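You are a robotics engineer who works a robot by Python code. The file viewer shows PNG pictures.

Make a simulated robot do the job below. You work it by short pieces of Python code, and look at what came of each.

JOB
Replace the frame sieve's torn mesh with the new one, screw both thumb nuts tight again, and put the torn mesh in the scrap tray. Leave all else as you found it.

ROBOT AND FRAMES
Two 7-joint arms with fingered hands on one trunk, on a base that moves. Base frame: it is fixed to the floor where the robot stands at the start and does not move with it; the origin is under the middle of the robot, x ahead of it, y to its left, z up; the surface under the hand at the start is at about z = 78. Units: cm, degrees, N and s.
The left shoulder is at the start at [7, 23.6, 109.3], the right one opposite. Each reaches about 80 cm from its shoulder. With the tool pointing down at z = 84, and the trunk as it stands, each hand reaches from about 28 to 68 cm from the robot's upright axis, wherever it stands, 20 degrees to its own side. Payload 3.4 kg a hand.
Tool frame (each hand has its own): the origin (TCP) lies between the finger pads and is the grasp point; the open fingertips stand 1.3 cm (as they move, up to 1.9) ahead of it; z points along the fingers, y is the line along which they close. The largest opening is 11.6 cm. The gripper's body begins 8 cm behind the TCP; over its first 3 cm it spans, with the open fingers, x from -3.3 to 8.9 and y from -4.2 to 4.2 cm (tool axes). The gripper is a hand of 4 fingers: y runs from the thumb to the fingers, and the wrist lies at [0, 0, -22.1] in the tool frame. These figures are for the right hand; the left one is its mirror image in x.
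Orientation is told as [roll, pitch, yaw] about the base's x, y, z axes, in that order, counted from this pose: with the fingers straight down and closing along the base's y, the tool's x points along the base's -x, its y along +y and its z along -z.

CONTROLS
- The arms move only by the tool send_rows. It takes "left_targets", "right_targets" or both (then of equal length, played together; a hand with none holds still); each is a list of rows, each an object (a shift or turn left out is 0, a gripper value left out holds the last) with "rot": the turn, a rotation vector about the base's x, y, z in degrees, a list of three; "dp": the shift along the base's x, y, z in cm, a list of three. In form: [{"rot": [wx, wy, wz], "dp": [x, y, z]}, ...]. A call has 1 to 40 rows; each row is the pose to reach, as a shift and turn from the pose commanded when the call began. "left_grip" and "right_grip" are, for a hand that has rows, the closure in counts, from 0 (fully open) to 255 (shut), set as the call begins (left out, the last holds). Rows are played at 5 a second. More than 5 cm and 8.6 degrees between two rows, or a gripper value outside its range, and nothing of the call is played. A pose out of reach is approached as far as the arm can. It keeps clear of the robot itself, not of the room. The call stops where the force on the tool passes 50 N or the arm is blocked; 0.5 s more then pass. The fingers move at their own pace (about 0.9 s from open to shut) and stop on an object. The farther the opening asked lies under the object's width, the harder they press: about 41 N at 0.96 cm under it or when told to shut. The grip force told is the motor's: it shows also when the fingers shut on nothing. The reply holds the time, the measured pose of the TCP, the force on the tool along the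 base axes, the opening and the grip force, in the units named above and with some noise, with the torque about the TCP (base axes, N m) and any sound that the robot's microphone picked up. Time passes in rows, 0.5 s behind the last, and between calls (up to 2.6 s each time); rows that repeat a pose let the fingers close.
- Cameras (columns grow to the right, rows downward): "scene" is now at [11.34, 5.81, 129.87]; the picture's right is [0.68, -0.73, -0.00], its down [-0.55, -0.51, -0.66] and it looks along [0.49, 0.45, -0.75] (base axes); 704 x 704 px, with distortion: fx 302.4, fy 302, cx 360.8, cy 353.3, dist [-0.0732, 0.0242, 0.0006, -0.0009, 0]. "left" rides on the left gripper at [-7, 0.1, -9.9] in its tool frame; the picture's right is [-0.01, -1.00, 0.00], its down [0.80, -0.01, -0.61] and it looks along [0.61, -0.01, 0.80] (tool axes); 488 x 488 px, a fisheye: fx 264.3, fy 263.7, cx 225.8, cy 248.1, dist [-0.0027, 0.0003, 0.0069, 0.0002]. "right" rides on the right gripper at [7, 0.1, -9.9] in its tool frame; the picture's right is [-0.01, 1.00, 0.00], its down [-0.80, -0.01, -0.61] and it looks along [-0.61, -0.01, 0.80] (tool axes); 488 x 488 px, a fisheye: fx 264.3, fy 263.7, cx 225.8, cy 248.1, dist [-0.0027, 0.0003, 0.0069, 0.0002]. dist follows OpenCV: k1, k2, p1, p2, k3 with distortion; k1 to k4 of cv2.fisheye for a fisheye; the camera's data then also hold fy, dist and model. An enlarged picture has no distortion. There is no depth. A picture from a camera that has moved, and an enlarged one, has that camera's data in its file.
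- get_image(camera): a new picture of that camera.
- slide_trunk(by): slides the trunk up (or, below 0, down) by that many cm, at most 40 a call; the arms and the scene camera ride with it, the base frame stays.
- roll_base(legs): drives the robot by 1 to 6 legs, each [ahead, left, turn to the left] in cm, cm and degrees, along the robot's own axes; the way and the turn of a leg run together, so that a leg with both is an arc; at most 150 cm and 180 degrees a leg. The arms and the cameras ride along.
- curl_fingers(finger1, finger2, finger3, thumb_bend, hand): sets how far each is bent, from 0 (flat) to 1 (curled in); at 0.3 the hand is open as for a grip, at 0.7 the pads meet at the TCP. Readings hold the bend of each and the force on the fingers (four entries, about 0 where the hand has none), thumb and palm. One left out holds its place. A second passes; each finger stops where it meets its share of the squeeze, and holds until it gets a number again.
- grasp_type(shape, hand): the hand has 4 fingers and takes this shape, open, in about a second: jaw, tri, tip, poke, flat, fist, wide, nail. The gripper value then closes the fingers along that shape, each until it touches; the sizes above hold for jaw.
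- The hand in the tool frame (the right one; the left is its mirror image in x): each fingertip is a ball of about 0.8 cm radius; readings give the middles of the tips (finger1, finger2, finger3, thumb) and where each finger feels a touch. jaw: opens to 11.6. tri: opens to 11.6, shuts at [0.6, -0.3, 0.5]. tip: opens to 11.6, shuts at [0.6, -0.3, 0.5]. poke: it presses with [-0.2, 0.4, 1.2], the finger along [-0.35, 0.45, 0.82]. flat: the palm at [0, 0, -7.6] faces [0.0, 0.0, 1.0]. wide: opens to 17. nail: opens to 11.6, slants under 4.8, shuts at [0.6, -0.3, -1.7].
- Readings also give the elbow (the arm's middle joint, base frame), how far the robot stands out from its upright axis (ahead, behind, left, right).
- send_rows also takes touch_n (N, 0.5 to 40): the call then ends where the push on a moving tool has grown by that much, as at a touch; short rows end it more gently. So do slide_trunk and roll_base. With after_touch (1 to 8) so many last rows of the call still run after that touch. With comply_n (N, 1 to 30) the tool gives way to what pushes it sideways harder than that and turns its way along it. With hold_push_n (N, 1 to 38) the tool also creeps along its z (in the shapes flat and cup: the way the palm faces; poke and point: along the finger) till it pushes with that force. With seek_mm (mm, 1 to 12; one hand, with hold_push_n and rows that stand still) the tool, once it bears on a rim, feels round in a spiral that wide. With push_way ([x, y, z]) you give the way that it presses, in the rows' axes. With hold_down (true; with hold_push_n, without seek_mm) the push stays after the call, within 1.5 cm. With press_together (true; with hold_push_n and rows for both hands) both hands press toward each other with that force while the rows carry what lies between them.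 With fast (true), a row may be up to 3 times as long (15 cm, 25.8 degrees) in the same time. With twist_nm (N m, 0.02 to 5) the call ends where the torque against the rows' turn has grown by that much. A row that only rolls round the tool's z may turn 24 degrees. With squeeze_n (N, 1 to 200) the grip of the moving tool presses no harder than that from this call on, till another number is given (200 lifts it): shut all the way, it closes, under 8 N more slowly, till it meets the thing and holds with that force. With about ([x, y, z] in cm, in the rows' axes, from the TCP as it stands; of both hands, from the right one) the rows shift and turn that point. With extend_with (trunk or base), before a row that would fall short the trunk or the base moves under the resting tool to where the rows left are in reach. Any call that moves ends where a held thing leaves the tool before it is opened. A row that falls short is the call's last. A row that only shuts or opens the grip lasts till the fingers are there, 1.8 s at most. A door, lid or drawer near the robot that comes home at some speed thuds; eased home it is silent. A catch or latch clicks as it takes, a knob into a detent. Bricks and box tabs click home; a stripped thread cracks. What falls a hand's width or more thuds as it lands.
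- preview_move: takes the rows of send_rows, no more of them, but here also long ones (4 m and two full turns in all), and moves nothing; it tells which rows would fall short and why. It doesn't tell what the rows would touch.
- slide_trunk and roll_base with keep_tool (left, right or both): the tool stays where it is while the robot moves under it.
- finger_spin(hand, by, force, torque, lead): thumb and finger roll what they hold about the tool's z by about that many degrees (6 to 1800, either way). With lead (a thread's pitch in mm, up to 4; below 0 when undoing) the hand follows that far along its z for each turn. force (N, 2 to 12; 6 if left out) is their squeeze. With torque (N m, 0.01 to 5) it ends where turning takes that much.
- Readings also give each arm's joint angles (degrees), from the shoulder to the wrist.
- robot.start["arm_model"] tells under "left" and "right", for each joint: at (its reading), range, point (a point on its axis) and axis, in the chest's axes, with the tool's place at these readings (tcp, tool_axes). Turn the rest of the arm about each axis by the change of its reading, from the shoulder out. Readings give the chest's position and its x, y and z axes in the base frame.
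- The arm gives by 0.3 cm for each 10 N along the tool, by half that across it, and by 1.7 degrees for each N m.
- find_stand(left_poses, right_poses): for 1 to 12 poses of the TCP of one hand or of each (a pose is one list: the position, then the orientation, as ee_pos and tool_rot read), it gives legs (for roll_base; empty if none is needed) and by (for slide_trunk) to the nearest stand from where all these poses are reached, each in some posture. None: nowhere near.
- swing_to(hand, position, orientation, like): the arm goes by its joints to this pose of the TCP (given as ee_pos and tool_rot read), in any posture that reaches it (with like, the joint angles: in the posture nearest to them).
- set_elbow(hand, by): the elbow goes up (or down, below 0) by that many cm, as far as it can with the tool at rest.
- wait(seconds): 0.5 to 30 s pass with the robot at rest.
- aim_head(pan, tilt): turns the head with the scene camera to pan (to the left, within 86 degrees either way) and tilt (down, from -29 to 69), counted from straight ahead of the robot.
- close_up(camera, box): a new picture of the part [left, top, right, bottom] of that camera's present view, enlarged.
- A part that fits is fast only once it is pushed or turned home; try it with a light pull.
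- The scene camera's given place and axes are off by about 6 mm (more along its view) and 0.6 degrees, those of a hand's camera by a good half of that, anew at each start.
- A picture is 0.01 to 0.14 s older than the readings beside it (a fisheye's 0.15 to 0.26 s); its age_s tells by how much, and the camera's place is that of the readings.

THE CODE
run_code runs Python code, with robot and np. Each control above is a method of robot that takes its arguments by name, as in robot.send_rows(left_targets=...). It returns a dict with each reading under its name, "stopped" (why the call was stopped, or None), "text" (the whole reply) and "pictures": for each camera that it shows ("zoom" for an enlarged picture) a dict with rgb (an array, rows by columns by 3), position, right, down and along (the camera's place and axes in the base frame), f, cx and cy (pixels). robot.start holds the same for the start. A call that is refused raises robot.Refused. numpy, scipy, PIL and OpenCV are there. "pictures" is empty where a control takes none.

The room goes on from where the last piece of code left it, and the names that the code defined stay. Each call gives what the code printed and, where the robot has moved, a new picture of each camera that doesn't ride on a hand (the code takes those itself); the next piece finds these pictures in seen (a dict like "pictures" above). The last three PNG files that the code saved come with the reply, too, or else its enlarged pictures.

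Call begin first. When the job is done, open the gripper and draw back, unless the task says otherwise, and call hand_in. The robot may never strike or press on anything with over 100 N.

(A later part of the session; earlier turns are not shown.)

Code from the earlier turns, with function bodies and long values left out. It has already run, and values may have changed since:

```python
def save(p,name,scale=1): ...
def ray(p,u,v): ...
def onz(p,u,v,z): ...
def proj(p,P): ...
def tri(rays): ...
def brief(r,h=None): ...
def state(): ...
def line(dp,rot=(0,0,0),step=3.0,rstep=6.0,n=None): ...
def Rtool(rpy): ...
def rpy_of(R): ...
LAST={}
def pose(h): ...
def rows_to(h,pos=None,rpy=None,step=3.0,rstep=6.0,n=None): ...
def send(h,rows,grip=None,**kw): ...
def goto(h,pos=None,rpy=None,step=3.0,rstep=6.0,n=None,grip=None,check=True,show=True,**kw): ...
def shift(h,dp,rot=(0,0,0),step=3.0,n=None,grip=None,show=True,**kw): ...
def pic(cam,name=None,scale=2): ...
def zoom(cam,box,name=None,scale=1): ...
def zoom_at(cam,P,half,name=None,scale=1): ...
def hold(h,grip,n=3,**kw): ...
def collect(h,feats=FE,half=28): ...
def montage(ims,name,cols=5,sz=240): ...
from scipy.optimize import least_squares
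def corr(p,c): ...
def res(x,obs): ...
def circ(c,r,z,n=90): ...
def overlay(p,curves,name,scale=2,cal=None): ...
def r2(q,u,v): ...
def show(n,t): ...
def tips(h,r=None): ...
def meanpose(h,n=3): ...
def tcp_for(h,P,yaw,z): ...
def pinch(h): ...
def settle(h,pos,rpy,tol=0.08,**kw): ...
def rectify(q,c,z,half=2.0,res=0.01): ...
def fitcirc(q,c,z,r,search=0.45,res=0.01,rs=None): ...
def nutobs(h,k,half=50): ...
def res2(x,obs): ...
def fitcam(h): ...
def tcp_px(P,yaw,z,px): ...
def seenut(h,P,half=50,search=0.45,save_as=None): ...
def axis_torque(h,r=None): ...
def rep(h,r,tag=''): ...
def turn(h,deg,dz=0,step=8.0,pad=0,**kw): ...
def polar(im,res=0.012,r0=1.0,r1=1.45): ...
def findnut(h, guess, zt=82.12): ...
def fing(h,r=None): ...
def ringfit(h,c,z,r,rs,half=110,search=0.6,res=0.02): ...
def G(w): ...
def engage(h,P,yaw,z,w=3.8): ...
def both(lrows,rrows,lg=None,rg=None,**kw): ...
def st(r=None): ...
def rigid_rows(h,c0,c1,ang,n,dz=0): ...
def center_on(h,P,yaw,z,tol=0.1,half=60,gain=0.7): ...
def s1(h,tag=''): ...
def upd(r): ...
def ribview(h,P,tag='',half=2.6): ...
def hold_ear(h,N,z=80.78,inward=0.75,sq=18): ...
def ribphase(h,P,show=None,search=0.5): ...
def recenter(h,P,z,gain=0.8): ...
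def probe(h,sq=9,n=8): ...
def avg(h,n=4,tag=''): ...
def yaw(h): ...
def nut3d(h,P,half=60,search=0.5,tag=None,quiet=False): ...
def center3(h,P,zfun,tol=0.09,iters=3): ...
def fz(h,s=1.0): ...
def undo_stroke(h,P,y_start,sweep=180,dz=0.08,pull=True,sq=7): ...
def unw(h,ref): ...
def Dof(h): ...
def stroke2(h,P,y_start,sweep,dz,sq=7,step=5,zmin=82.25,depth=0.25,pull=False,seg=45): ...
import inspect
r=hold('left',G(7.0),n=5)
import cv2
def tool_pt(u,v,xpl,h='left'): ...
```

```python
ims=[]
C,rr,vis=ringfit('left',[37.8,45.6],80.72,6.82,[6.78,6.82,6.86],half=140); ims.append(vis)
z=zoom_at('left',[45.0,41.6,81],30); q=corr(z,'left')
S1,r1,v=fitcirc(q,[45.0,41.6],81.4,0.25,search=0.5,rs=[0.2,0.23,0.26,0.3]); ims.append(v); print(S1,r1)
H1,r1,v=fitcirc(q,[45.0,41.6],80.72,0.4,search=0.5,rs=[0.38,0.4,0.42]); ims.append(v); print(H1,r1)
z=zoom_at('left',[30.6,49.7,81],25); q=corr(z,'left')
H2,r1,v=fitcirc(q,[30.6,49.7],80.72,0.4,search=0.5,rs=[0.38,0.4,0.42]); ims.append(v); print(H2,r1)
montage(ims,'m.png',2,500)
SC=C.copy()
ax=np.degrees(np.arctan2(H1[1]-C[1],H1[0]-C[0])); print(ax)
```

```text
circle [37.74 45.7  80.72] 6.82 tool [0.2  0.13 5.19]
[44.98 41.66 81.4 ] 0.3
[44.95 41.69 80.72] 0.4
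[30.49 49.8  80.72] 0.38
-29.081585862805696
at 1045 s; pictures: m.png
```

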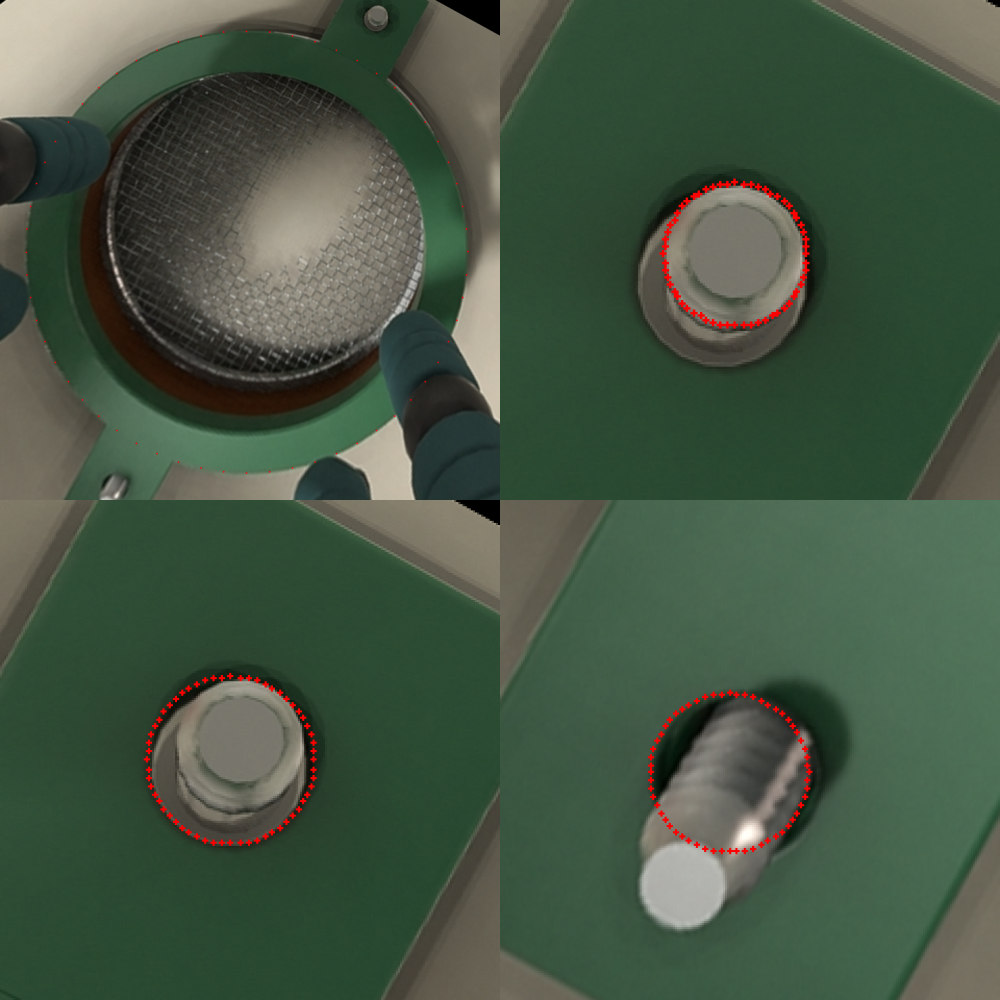

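```python
AXR=-29.1
u=np.array([np.cos(np.radians(AXR+90)),np.sin(np.radians(AXR+90)),0])
T=SC+5.84*u
r=hold('left',G(3.4),n=3)
r=goto('left',[T[0],T[1],83.5],[0,0,AXR],step=1.5)
r=goto('left',[T[0],T[1],80.95],[0,0,AXR],step=0.5,touch_n=4)
fing('left')
p=pic('left','l4.png')
```

```text
stopped=None t=1048.3
left: pos=[40.87, 50.94, 83.5] rot=[0.0, 0.0, -29.2] F=[-0.4, 0.1, 0.7] T=[-0.03, -0.03, 0.01] w=3.28 gf=0.1 ff=[0.0, 0.0, 0.0, 0.0, 0.0, 0.0] J=[67.7, 28.6, -85.6, 88.1, -109.4, 83.0, -69.5]
stopped=None t=1050.1
left: pos=[40.43, 50.74, 80.99] rot=[-0.4, -0.2, -28.8] F=[1.0, -0.8, -0.5] T=[0.03, 0.03, -0.01] w=3.28 gf=0.0 ff=[0.0, 0.0, 0.1, 0.0, 0.1, 0.0] J=[65.3, 28.2, -86.9, 86.6, -111.2, 79.9, -69.3]
None jaw w 3.28 gf 0.0 bend [0.58, 0.58, 0.59, 0.59] [[-1.9, 2.37, 0.46], [1.89, 2.54, 0.51], [1.87, -2.46, 0.47], [-1.82, -2.54, 0.44]] [0.0, 0.0, 0.1, 0.0, 0.1, 0.0]
at 1050 s; pictures: scene, l4.png
```

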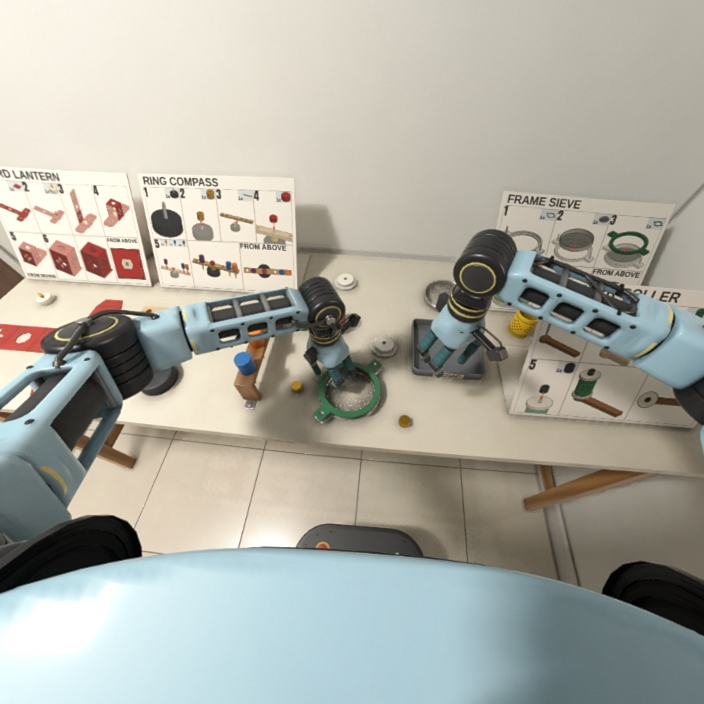

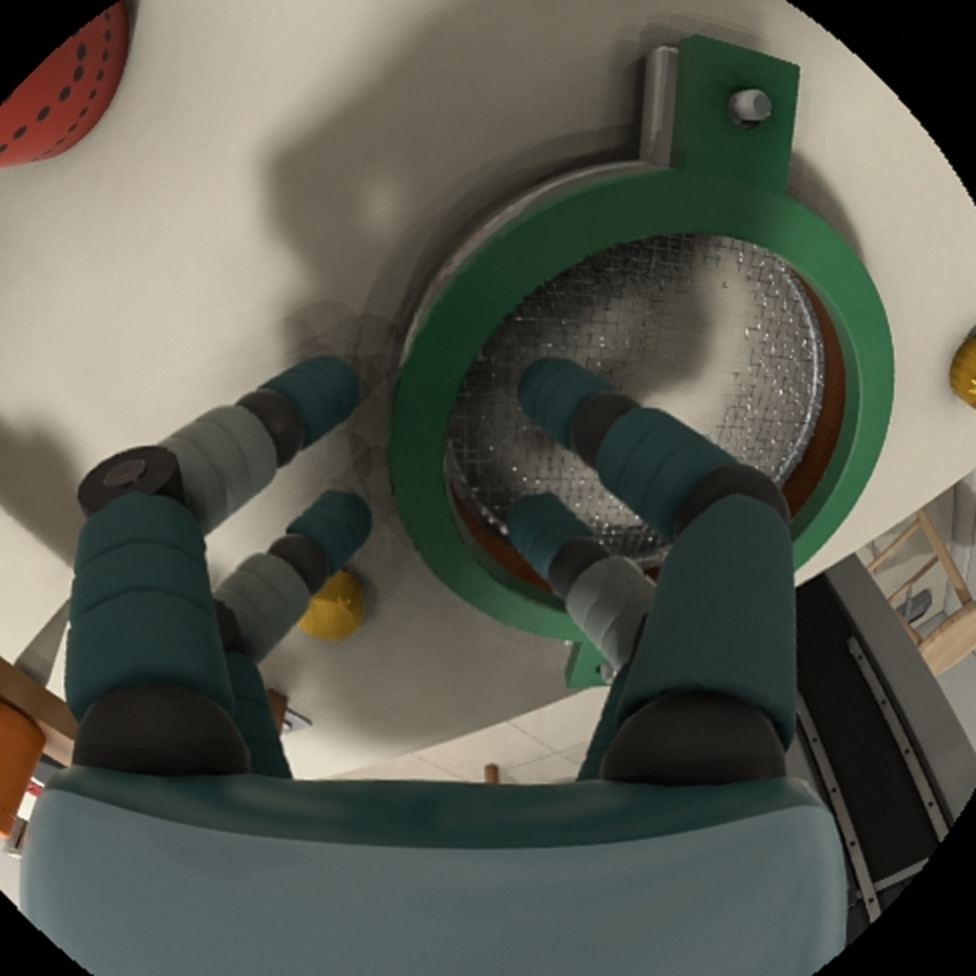

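```python
r=hold('left',255,n=7,squeeze_n=7); fing('left'); print(r.get('left_touch'))
r=hold('left',255,n=4,squeeze_n=12); fing('left'); print(r.get('left_touch')); brief(r,'left')
print('f0', fz('left',1.0))
r=shift('left',[0,0,0.4],n=4)
fing('left'); print(r.get('left_touch'))
print('f1', fz('left',1.0), LAST['left_wrist_torque'])
p=pic('left','l5.png')
s=zoom_at('scene',np.array([37.8,45.6,81]),45,'sz.png')
```

```text
None jaw w 1.01 gf 6.9 bend [0.67, 0.67, 0.67, 0.66] [[-1.89, 1.18, 0.45], [1.9, 1.24, 0.57], [1.9, -1.26, 0.5], [-1.75, -1.19, 0.39]] [6.8, 6.6, 6.4, 0.1, 6.8, 0.0]
[[-1.77, 0.74, 0.49], [1.66, 0.7, 0.48], [2.09, -0.89, 0.46], [-2.14, -0.63, 0.39]]
None jaw w 0.98 gf 12.1 bend [0.68, 0.68, 0.67, 0.66] [[-1.95, 1.2, 0.46], [1.9, 1.24, 0.57], [1.91, -1.22, 0.46], [-1.75, -1.19, 0.39]] [10.2, 10.6, 10.3, 0.0, 10.3, 0.0]
[[-1.73, 0.7, 0.37], [1.72, 0.72, 0.45], [2.11, -0.79, 0.29], [-1.98, -0.68, 0.42]]
stopped=None t=1053.5
left: pos=[40.45, 50.72, 80.97] rot=[-0.4, -0.1, -28.9] F=[-0.6, 0.0, 0.1] T=[0.01, -0.02, -0.01] w=0.98 gf=12.1 ff=[10.2, 10.6, 10.3, 0.0, 10.3, 0.0] J=[65.3, 28.1, -86.9, 86.5, -111.2, 80.0, -69.4]
f0 -0.34
stopped=None t=1055.7
left: pos=[40.4, 50.73, 81.44] rot=[-0.4, -0.1, -28.9] F=[-0.2, -0.2, -1.3] T=[0.05, -0.02, 0.03] w=0.99 gf=12.1 ff=[10.7, 11.4, 11.0, 0.0, 11.1, 0.0] J=[65.7, 28.3, -86.7, 87.1, -111.0, 80.4, -69.2]
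None jaw w 0.99 gf 12.1 bend [0.68, 0.68, 0.67, 0.66] [[-1.95, 1.2, 0.46], [1.9, 1.24, 0.57], [1.91, -1.22, 0.46], [-1.75, -1.19, 0.39]] [10.7, 11.4, 11.0, 0.0, 11.1, 0.0]
[[-1.79, 0.7, 0.48], [1.7, 0.74, 0.51], [2.16, -0.82, 0.38], [-2.01, -0.76, 0.42]]
f1 -1.0 [0.04, -0.03, -0.01]
at 1057 s; pictures: scene, l5.png, sz.png
```

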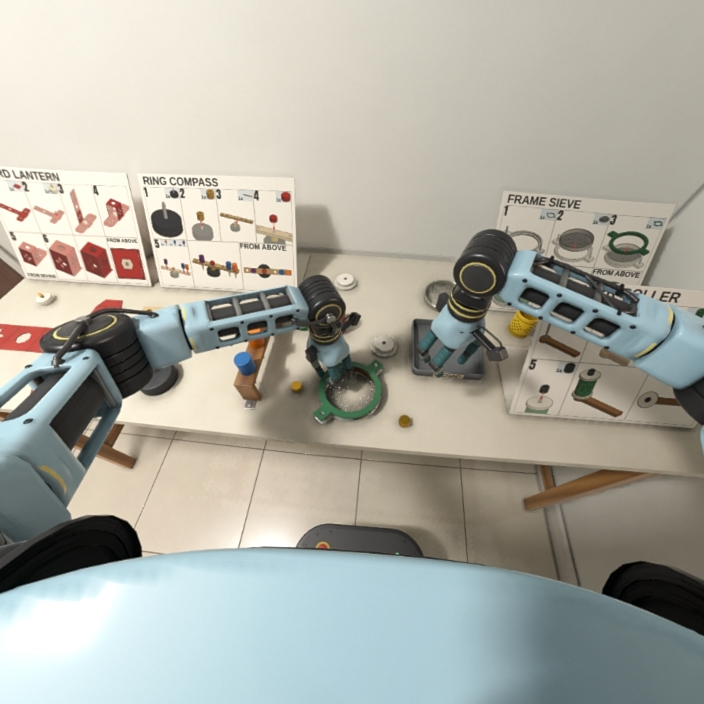

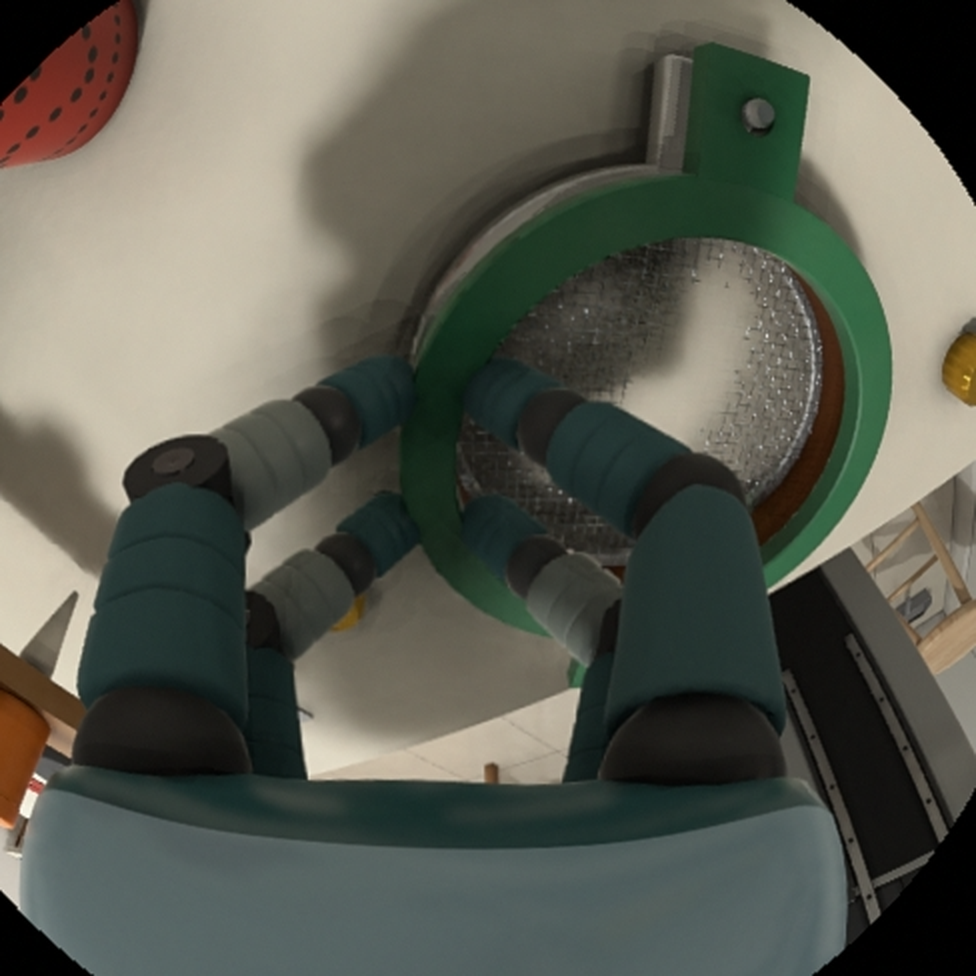

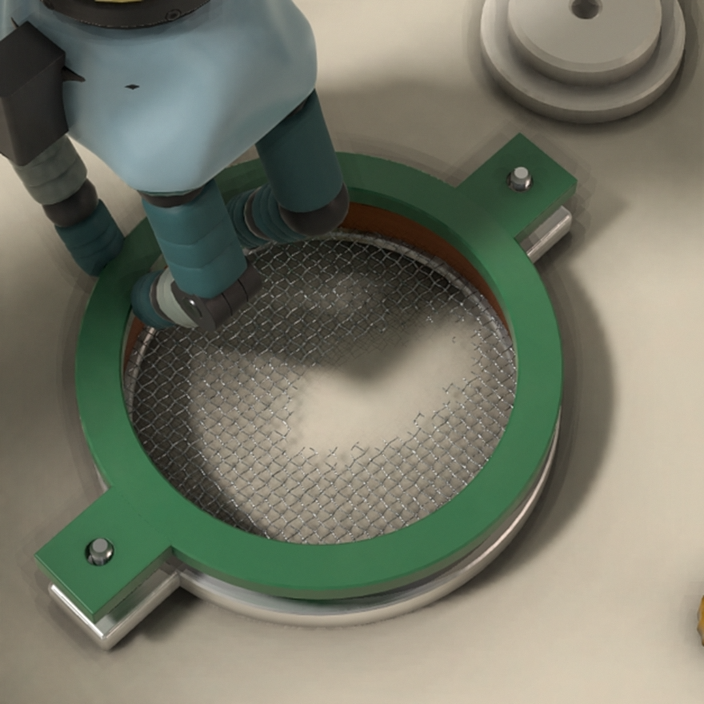

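```python
r=shift('left',[0,0,0.7],n=7,touch_n=3)
print('f1', fz('left',1.0), LAST['left_wrist_torque'])
s=zoom_at('scene',np.array([37.8,45.6,81]),45,'sz1.png')
r=shift('left',[0,0,0.9],n=7,touch_n=3)
fing('left'); print(r.get('left_touch'))
print('f1', fz('left',1.0), LAST['left_wrist_torque'])
p=pic('left','l5.png')
s=zoom_at('scene',np.array([37.8,45.6,81]),45,'sz.png')
```

```text
stopped=None t=1058.5
left: pos=[40.48, 50.7, 82.28] rot=[-0.4, -0.1, -28.9] F=[-0.8, 0.2, -0.2] T=[0.03, -0.04, 0.02] w=0.99 gf=11.8 ff=[11.0, 11.7, 11.8, 0.0, 11.5, 0.0] J=[66.3, 28.6, -86.4, 87.9, -110.5, 81.2, -68.9]
f1 -1.15 [0.05, -0.06, 0.03]
stopped=None t=1061.3
left: pos=[40.5, 50.83, 83.12] rot=[-0.3, -0.1, -28.9] F=[-0.2, 0.2, -1.2] T=[0.06, -0.06, -0.04] w=1.04 gf=11.8 ff=[10.9, 11.7, 11.8, 0.0, 11.5, 0.0] J=[67.0, 29.0, -85.9, 88.9, -109.9, 82.2, -68.6]
None jaw w 1.04 gf 11.8 bend [0.68, 0.68, 0.67, 0.66] [[-1.95, 1.2, 0.46], [1.9, 1.24, 0.57], [1.87, -1.22, 0.4], [-1.87, -1.14, 0.44]] [10.9, 11.7, 11.8, 0.0, 11.5, 0.0]
[[-1.81, 0.7, 0.5], [1.7, 0.68, 0.47], [2.02, -0.77, 0.37], [-2.09, -0.7, 0.42]]
f1 -0.94 [0.03, -0.04, 0.01]
at 1062 s; pictures: scene, sz1.png, l5.png, sz.png
```

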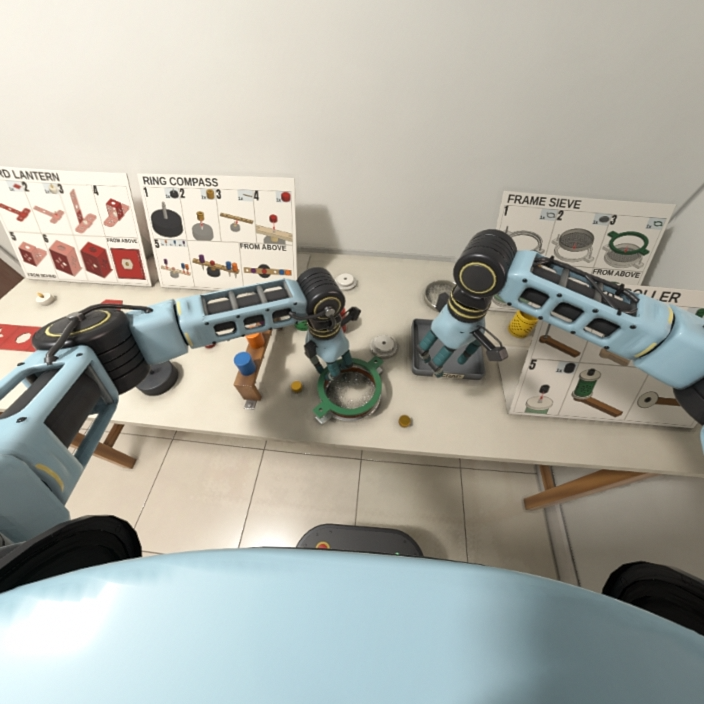

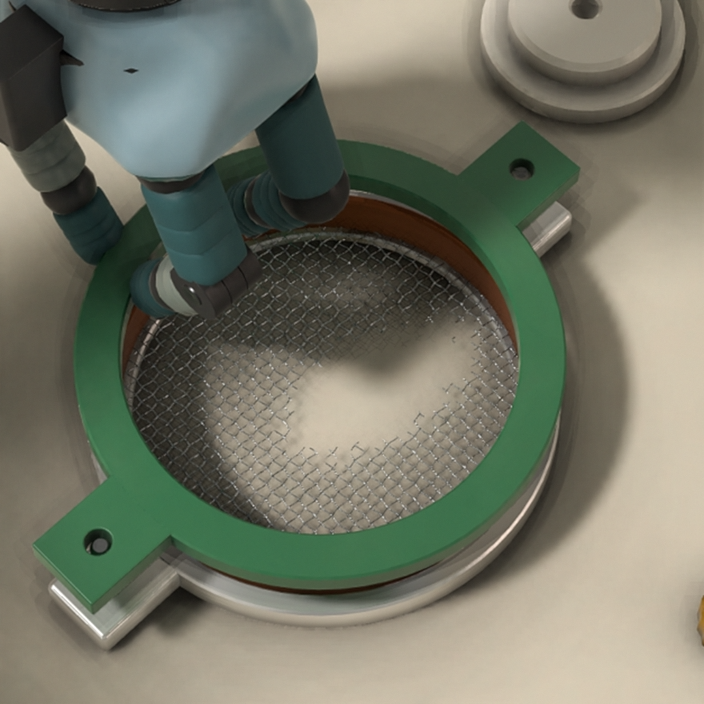

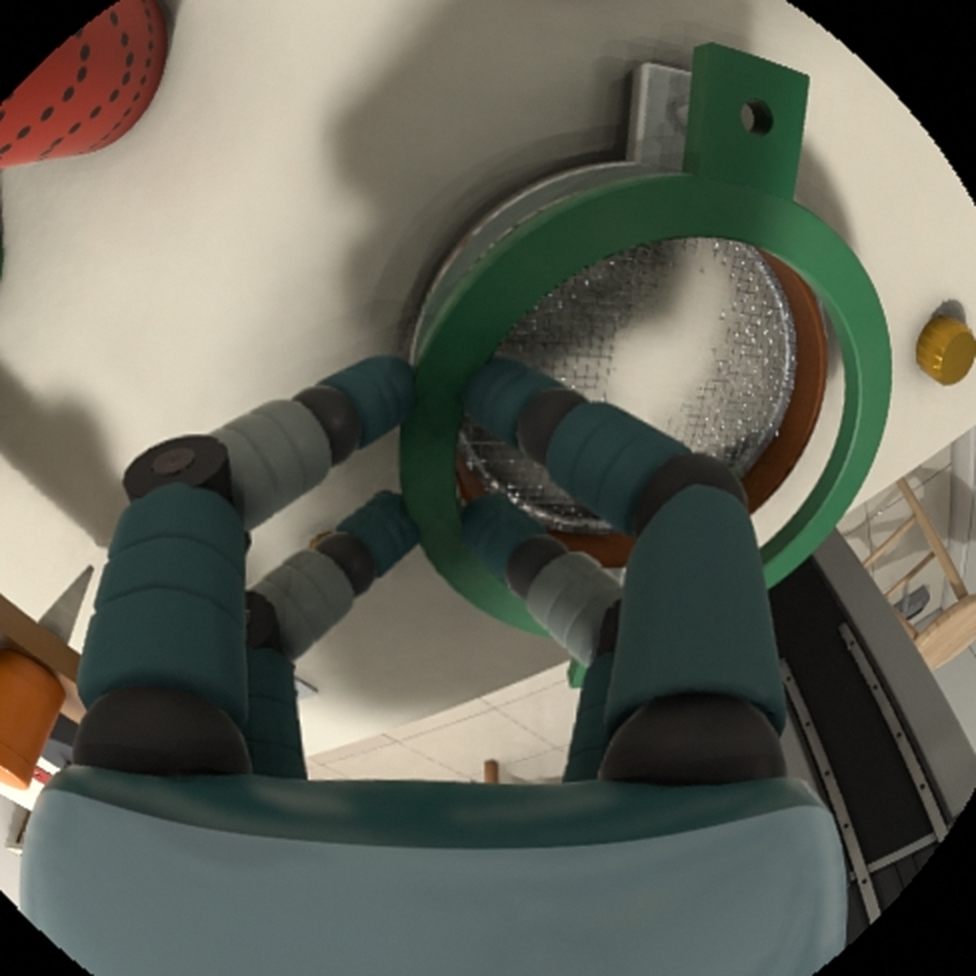

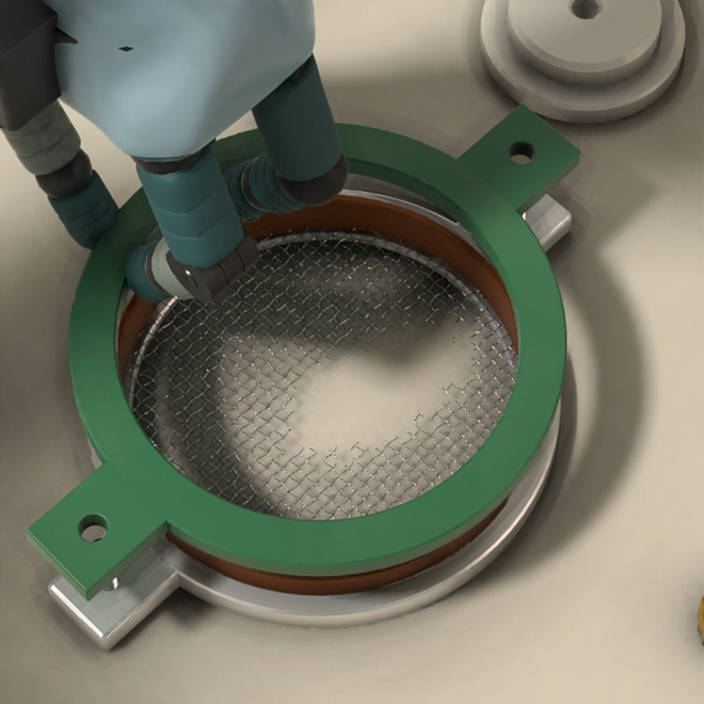

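```python
RINGPICK=dict(pos=np.array([40.45,50.72,80.97]),rot=[-0.4,-0.1,-28.9])
def ringref():
    z=zoom('left',[330,10,480,160]); z2=zoom('left',[360,130,480,250])
    return z['rgb'].copy(),z2['rgb'].copy()
A=ringref()
upd(robot.wait(seconds=15))
B=ringref()
def gmask(im):
    im=im.astype(float); return ((im[...,1]-im[...,0])>15)&((im[...,1]-im[...,2])>8)
def cmpref(A,B):
    out=[]
    for a,b in zip(A,B):
        ma,mb=gmask(a).astype(np.float32),gmask(b).astype(np.float32)
        print('shift px',np.round(cv2.phaseCorrelate(cv2.GaussianBlur(ma,(0,0),2),cv2.GaussianBlur(mb,(0,0),2))[0],1),'diff',int(np.abs(ma-mb).sum()))
        out.append((np.stack([ma,mb,mb],2)*255).astype(np.uint8))
    return out
o=cmpref(A,B); montage([A[0],B[0],o[0],A[1],B[1],o[1]],'m.png',3,400)
RREF=A
r=shift('left',[0,0,11],step=1.5)
s=pic('scene','s0.png')
```

```text
shift px [0.4 0.6] diff 809
shift px [0.2 0.6] diff 2964
stopped=None t=1079.4
left: pos=[40.39, 50.66, 94.18] rot=[-0.4, -0.1, -28.9] F=[0.4, 0.5, 0.1] T=[0.03, -0.05, 0.02] w=0.98 gf=12.1 ff=[11.5, 12.1, 12.6, 0.1, 11.8, 0.0] J=[76.4, 31.2, -79.5, 95.8, -101.2, 94.2, -65.8]
at 1079 s; pictures: scene, m.png, s0.png
```

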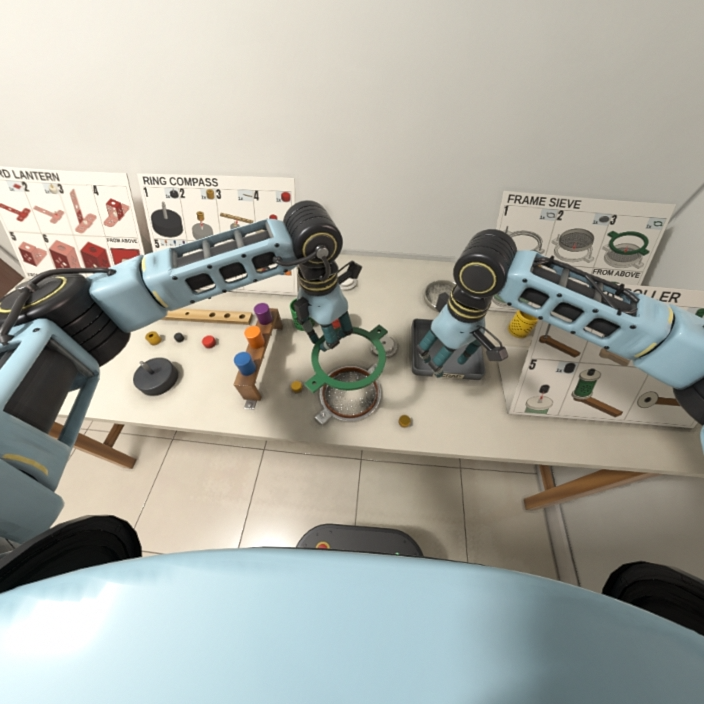

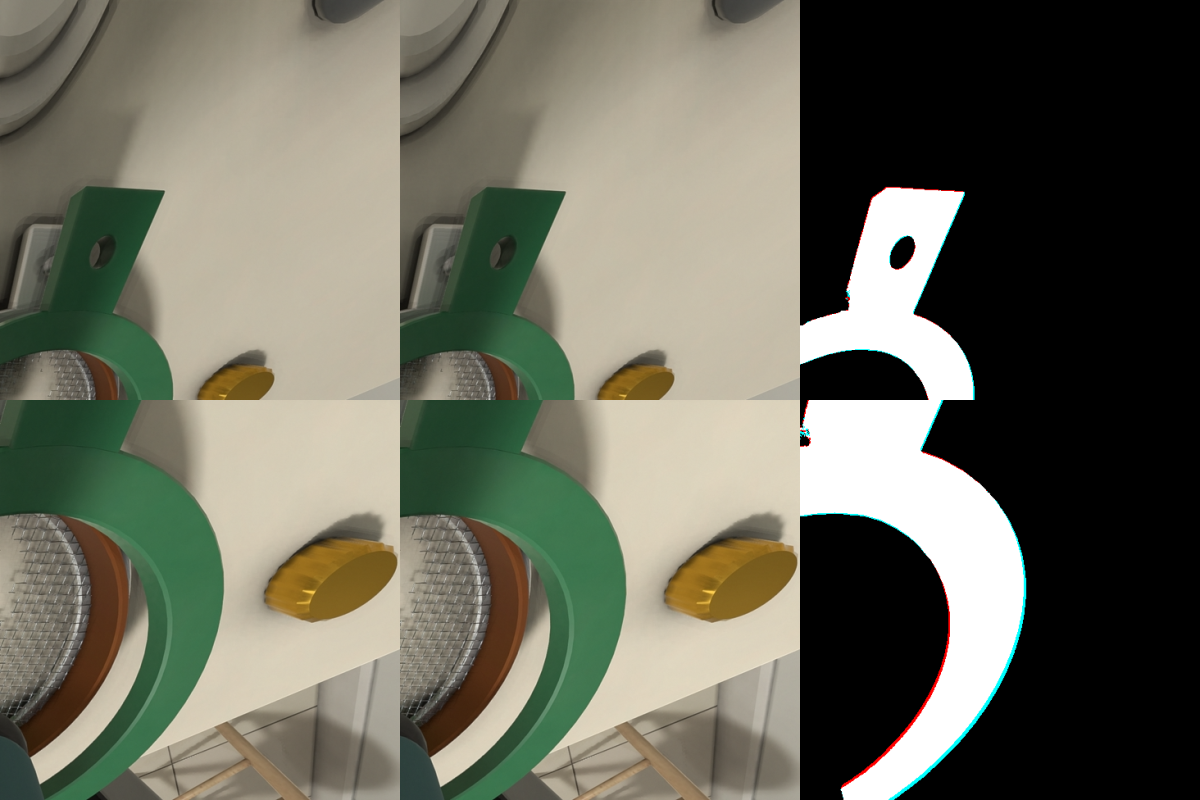

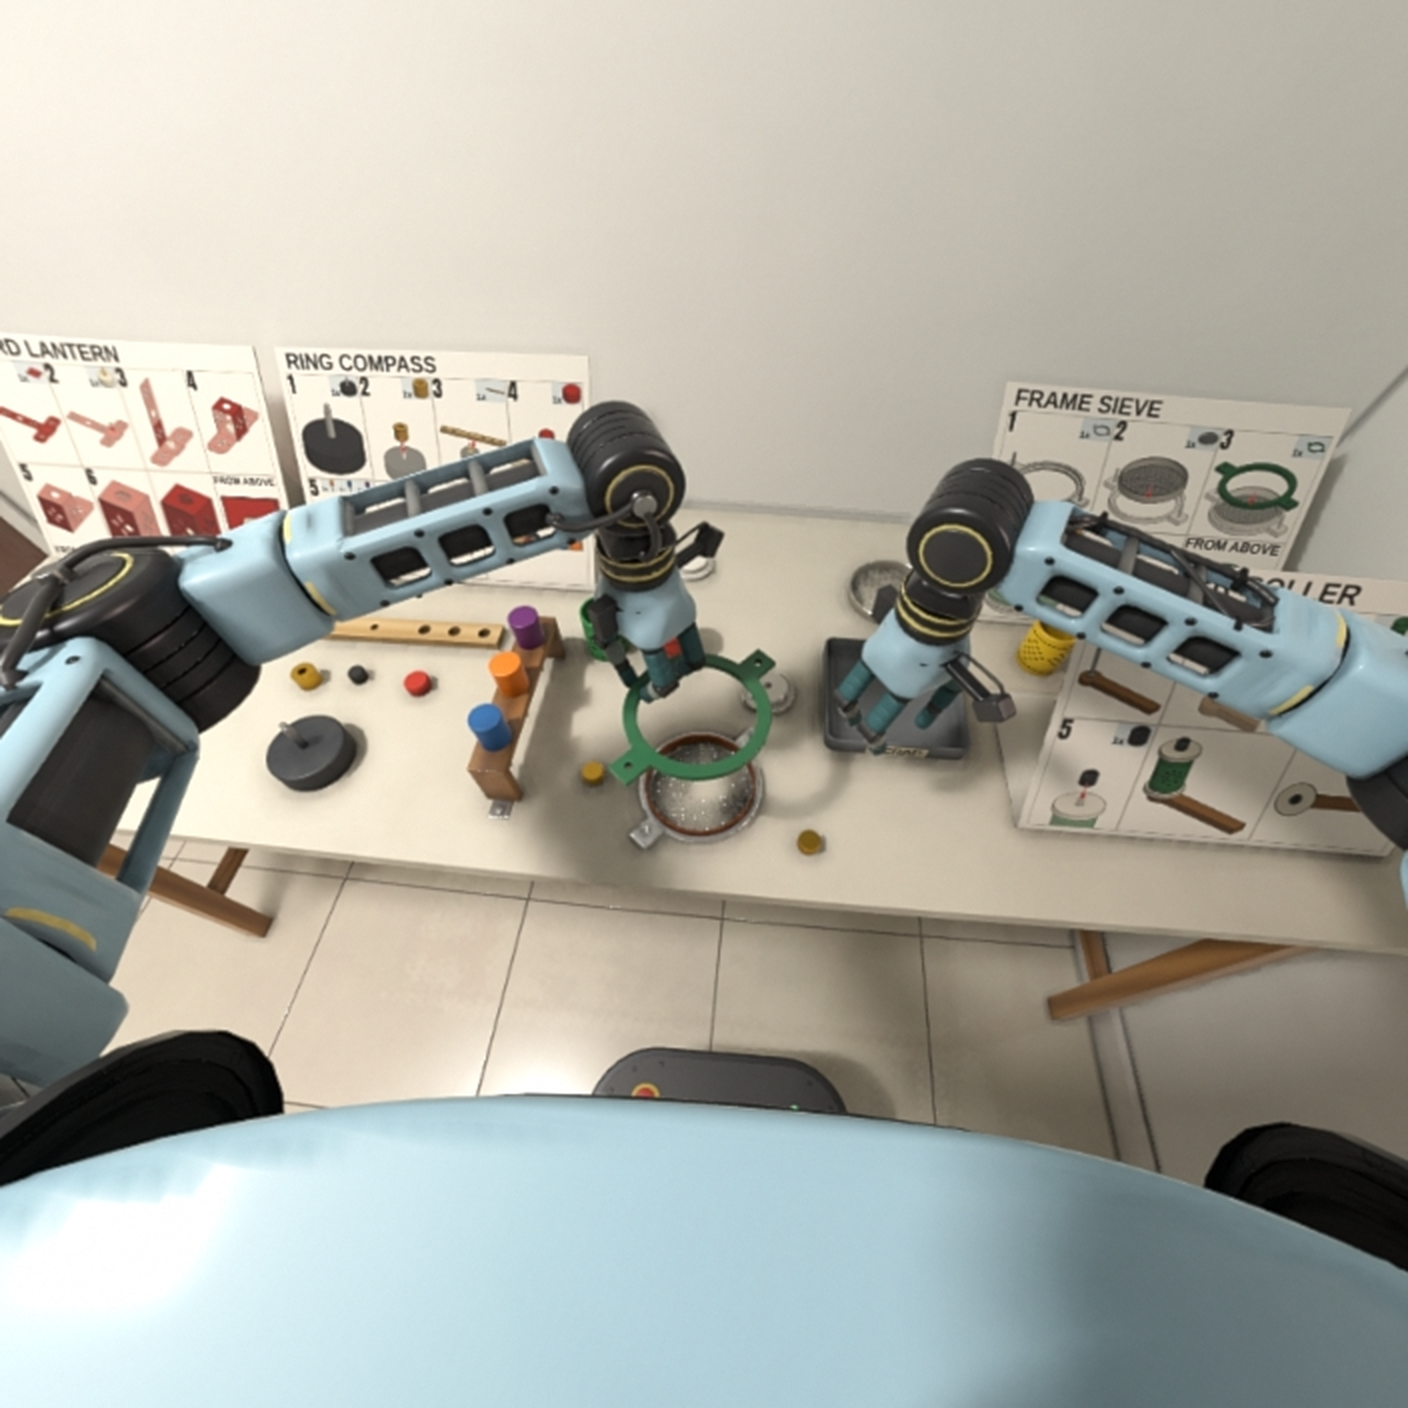

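```python
r=goto('left',[38,78,96],[-0.4,-0.1,-28.9],step=2.0)
o=cmpref(RREF,ringref())
r=upd(robot.grasp_type(shape='wide',hand='right'))
r=hold('right',55,n=4); fing('right')
r=goto('right',[37.74,45.7,88],[0,0,60.9],step=2.5)
p=pic('right','r0.png')
s=zoom_at('scene',np.array([37.8,45.6,81]),55,'sz.png')
```

```text
stopped=None t=1083.6
left: pos=[37.95, 78.22, 95.85] rot=[-0.4, -0.1, -28.9] F=[-0.3, -0.3, -0.3] T=[0.11, -0.06, 0.0] w=0.98 gf=12.6 ff=[11.2, 12.5, 12.4, 0.0, 11.9, 0.1] J=[75.1, 64.0, -73.8, 89.6, -96.3, 92.5, -104.5]
shift px [-213.8   13.1] diff 4393
shift px [  0.  105.9] diff 2645
None wide w 13.12 gf 0.0 bend [0.21, 0.21, 0.22, 0.3] [[1.95, 7.45, -0.05], [-1.83, 7.5, 0.09], [-1.92, -7.4, -0.02], [1.89, -7.52, -0.03]] [0.0, 0.1, 0.1, 0.0, 0.0, 0.1]
stopped=None t=1088.6
right: pos=[37.56, 45.72, 88.05] rot=[0.2, 0.2, 61.1] F=[0.1, -0.8, -0.1] T=[0.0, -0.01, -0.02] w=13.11 gf=0.1 ff=[0.1, 0.1, 0.0, 0.0, 0.0, 0.0] J=[71.4, 5.8, -85.4, 80.7, 71.4, -89.5, -66.7]
at 1089 s; pictures: scene, r0.png, sz.png
```

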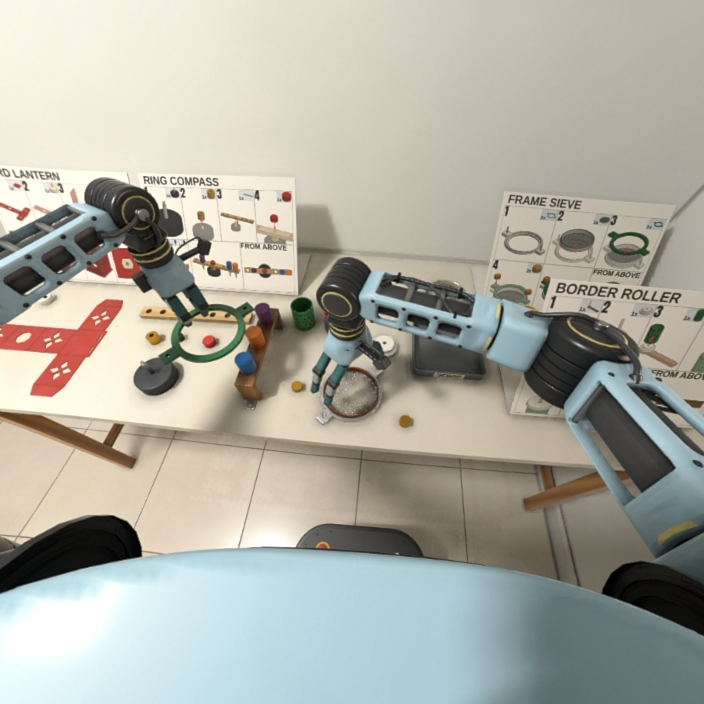

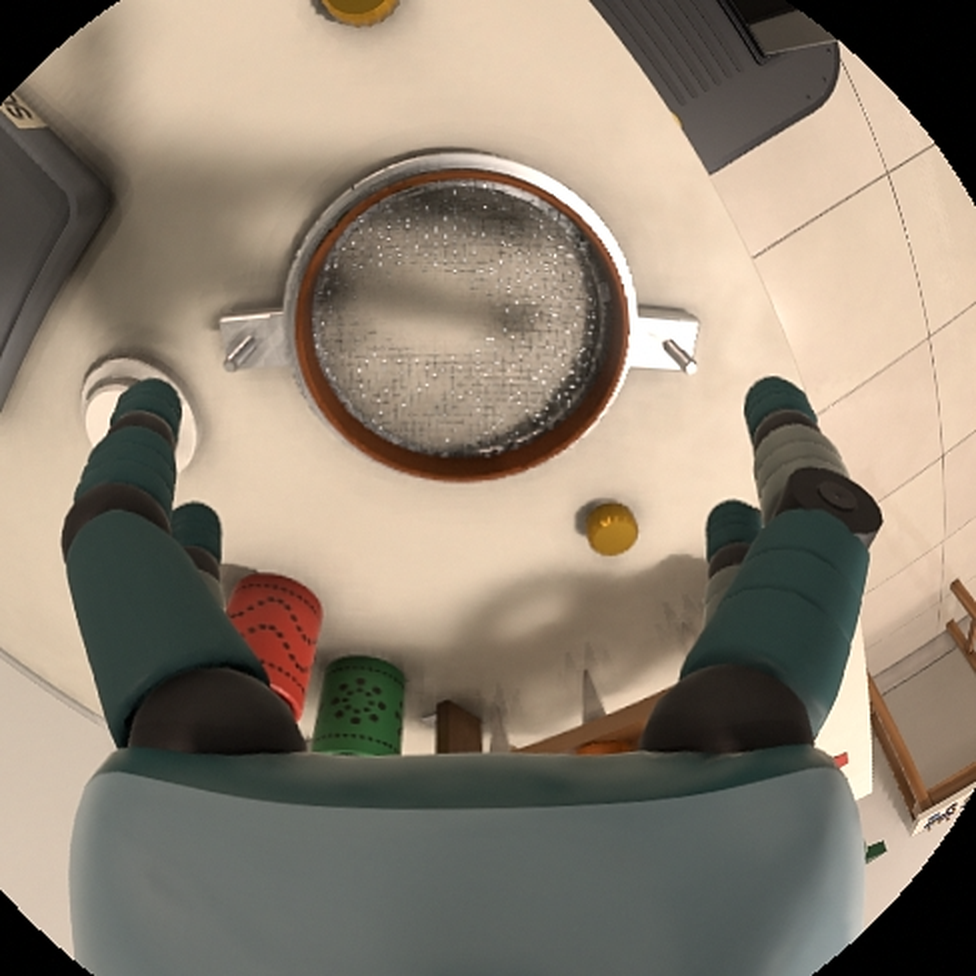

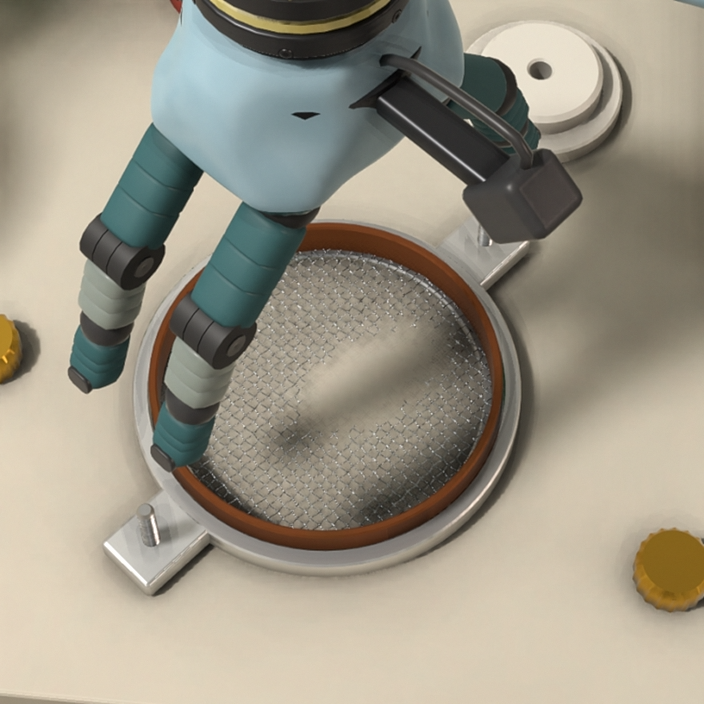

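```python
o=cmpref(RREF,ringref()); montage(o,'m0.png',2,400)
ims=[]
zA=zoom_at('right',[37.74,45.7,80],110); qA=corr(zA,'right')
C,rr,vis=fitcirc(qA,[37.74,45.7],80.12,5.9,search=0.4,res=0.02,rs=np.arange(5.75,6.1,0.03)); print('outer',C,rr); ims.append(vis)
C2,rr,vis=fitcirc(qA,[37.74,45.7],80.12,5.6,search=0.4,res=0.02,rs=np.arange(5.4,5.75,0.03)); print('inner',C2,rr); ims.append(vis)
z1=zoom_at('right',[37.74-6.3*0.486,45.7-6.3*0.874,79.5],30); ims.append(z1['rgb'])
z2=zoom_at('right',[30.5,49.7,79.5],35); ims.append(z2['rgb']); qS2=corr(z2,'right')
z3=zoom_at('right',[45,41.66,79.5],35); ims.append(z3['rgb']); qS1=corr(z3,'right')
z4=zoom_at('right',[37.74+5.5*0.486,45.7+5.5*0.874,79.5],30); ims.append(z4['rgb'])
montage(ims,'m.png',3,488)
```

```text
shift px [-211.    11.9] diff 3646
shift px [-3.2 -3.1] diff 3275
outer [37.38 45.66 80.12] 5.870000000000001
inner [37.58 46.1  80.12] 5.730000000000003
at 1089 s; pictures: m0.png, m.png
```

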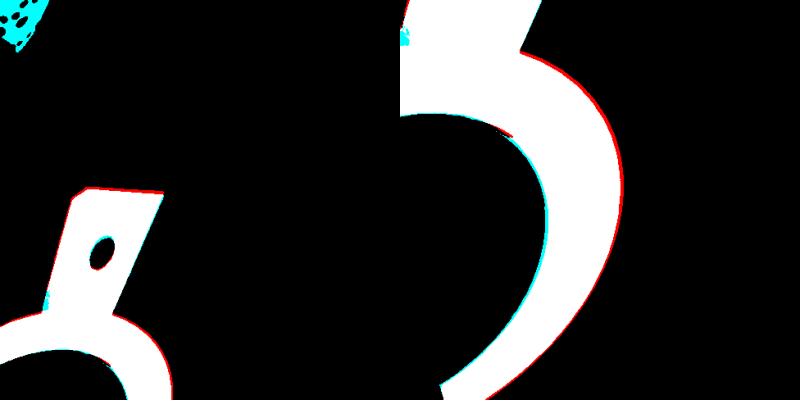

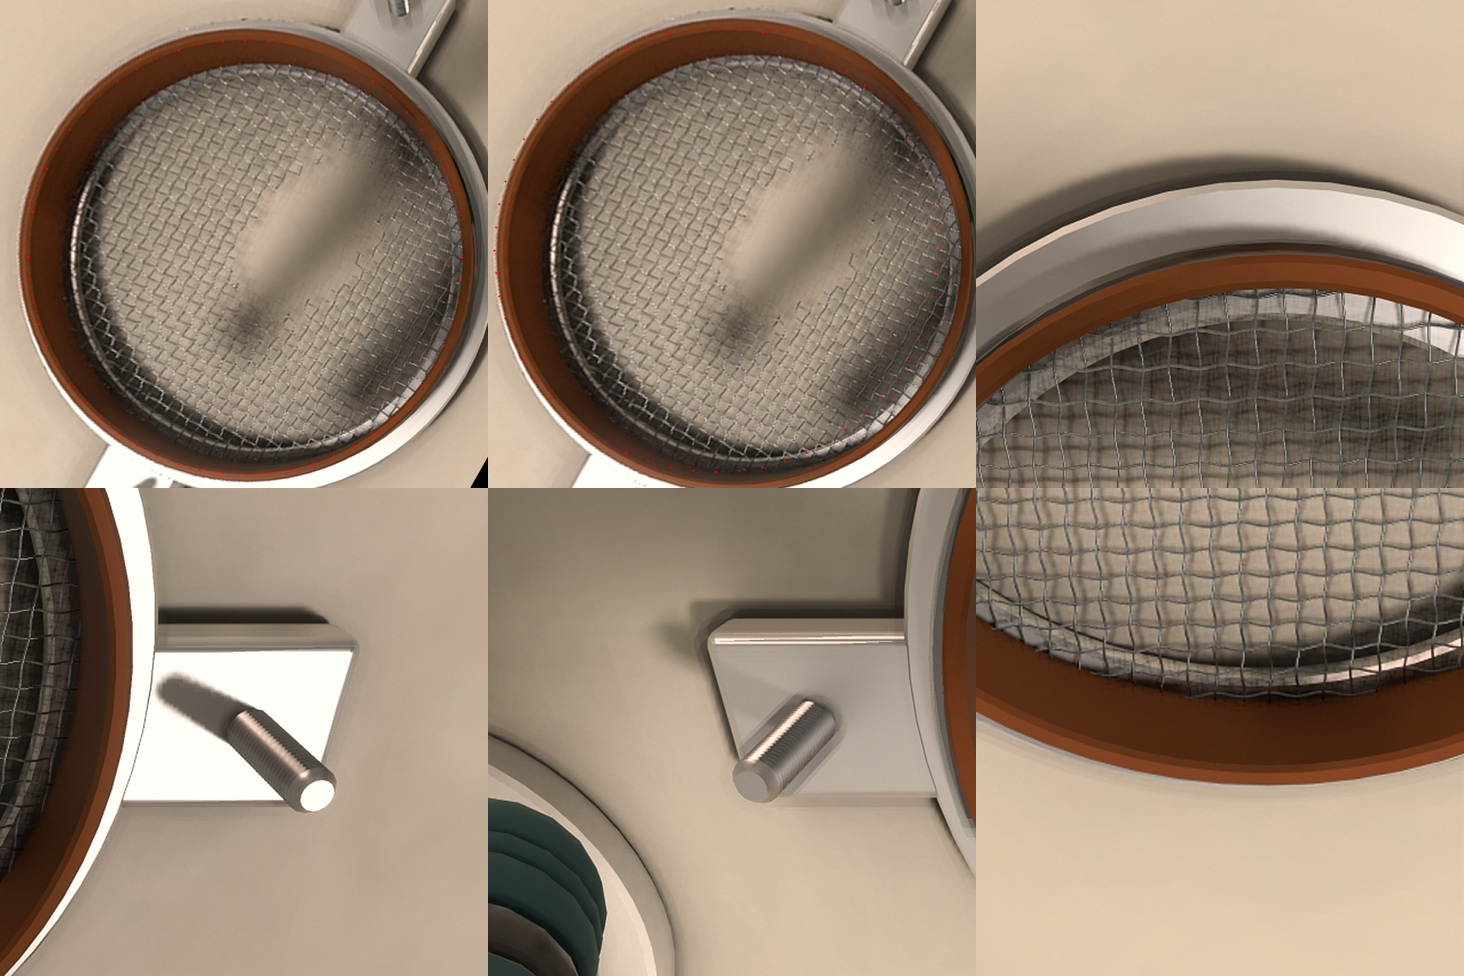

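```python
def brown_circle(q,rgb,z):
    im=rgb.astype(float); m=((im[...,0]>1.7*im[...,1])&(im[...,0]>2.3*im[...,2])&(im[...,0]>45)).astype(np.uint8)
    m=cv2.morphologyEx(m,cv2.MORPH_OPEN,np.ones((2,2),np.uint8))
    cs,_=cv2.findContours(m,cv2.RETR_EXTERNAL,cv2.CHAIN_APPROX_NONE); c=max(cs,key=cv2.contourArea)[:,0,:].astype(float)
    P=np.array([onz(q,u,v,z) for u,v in c[::4]])
    s=least_squares(lambda c:np.hypot(P[:,0]-c[0],P[:,1]-c[1])-c[2],[P[:,0].mean(),P[:,1].mean(),6],loss='soft_l1',f_scale=0.02)
    return s.x, np.abs(s.fun).mean()
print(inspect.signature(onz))
for z in [79.9,80.12,80.3]: print(z,brown_circle(qA,zA['rgb'],z))
r=goto('right',[52,33,90],[0,0,60.9],step=2.5)
p=pic('right','r0.png'); qT=corr(p,'right')
im=rectify(qT,[55,27],80.3,11,0.025)
for k in range(-10,11,2):
    x=int(440+k/0.025); cv2.line(im,(x,0),(x,8),(255,0,0),1); cv2.putText(im,str(27-k),(x-8,22),0,0.4,(255,0,0),1); cv2.line(im,(0,x),(8,x),(255,0,0),1); cv2.putText(im,str(55-k),(10,x+4),0,0.4,(255,0,0),1)
from PIL import Image
Image.fromarray(im).save('tray.png')
```

```text
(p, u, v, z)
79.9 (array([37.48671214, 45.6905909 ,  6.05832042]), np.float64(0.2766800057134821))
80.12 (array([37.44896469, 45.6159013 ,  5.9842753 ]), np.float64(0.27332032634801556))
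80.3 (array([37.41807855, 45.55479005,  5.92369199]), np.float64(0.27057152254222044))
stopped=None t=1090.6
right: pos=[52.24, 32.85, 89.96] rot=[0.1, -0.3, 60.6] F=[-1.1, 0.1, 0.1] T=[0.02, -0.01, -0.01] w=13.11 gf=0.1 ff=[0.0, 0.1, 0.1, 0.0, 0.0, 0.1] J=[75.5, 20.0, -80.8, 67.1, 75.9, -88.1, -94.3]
at 1091 s; pictures: scene, r0.png, tray.png
```

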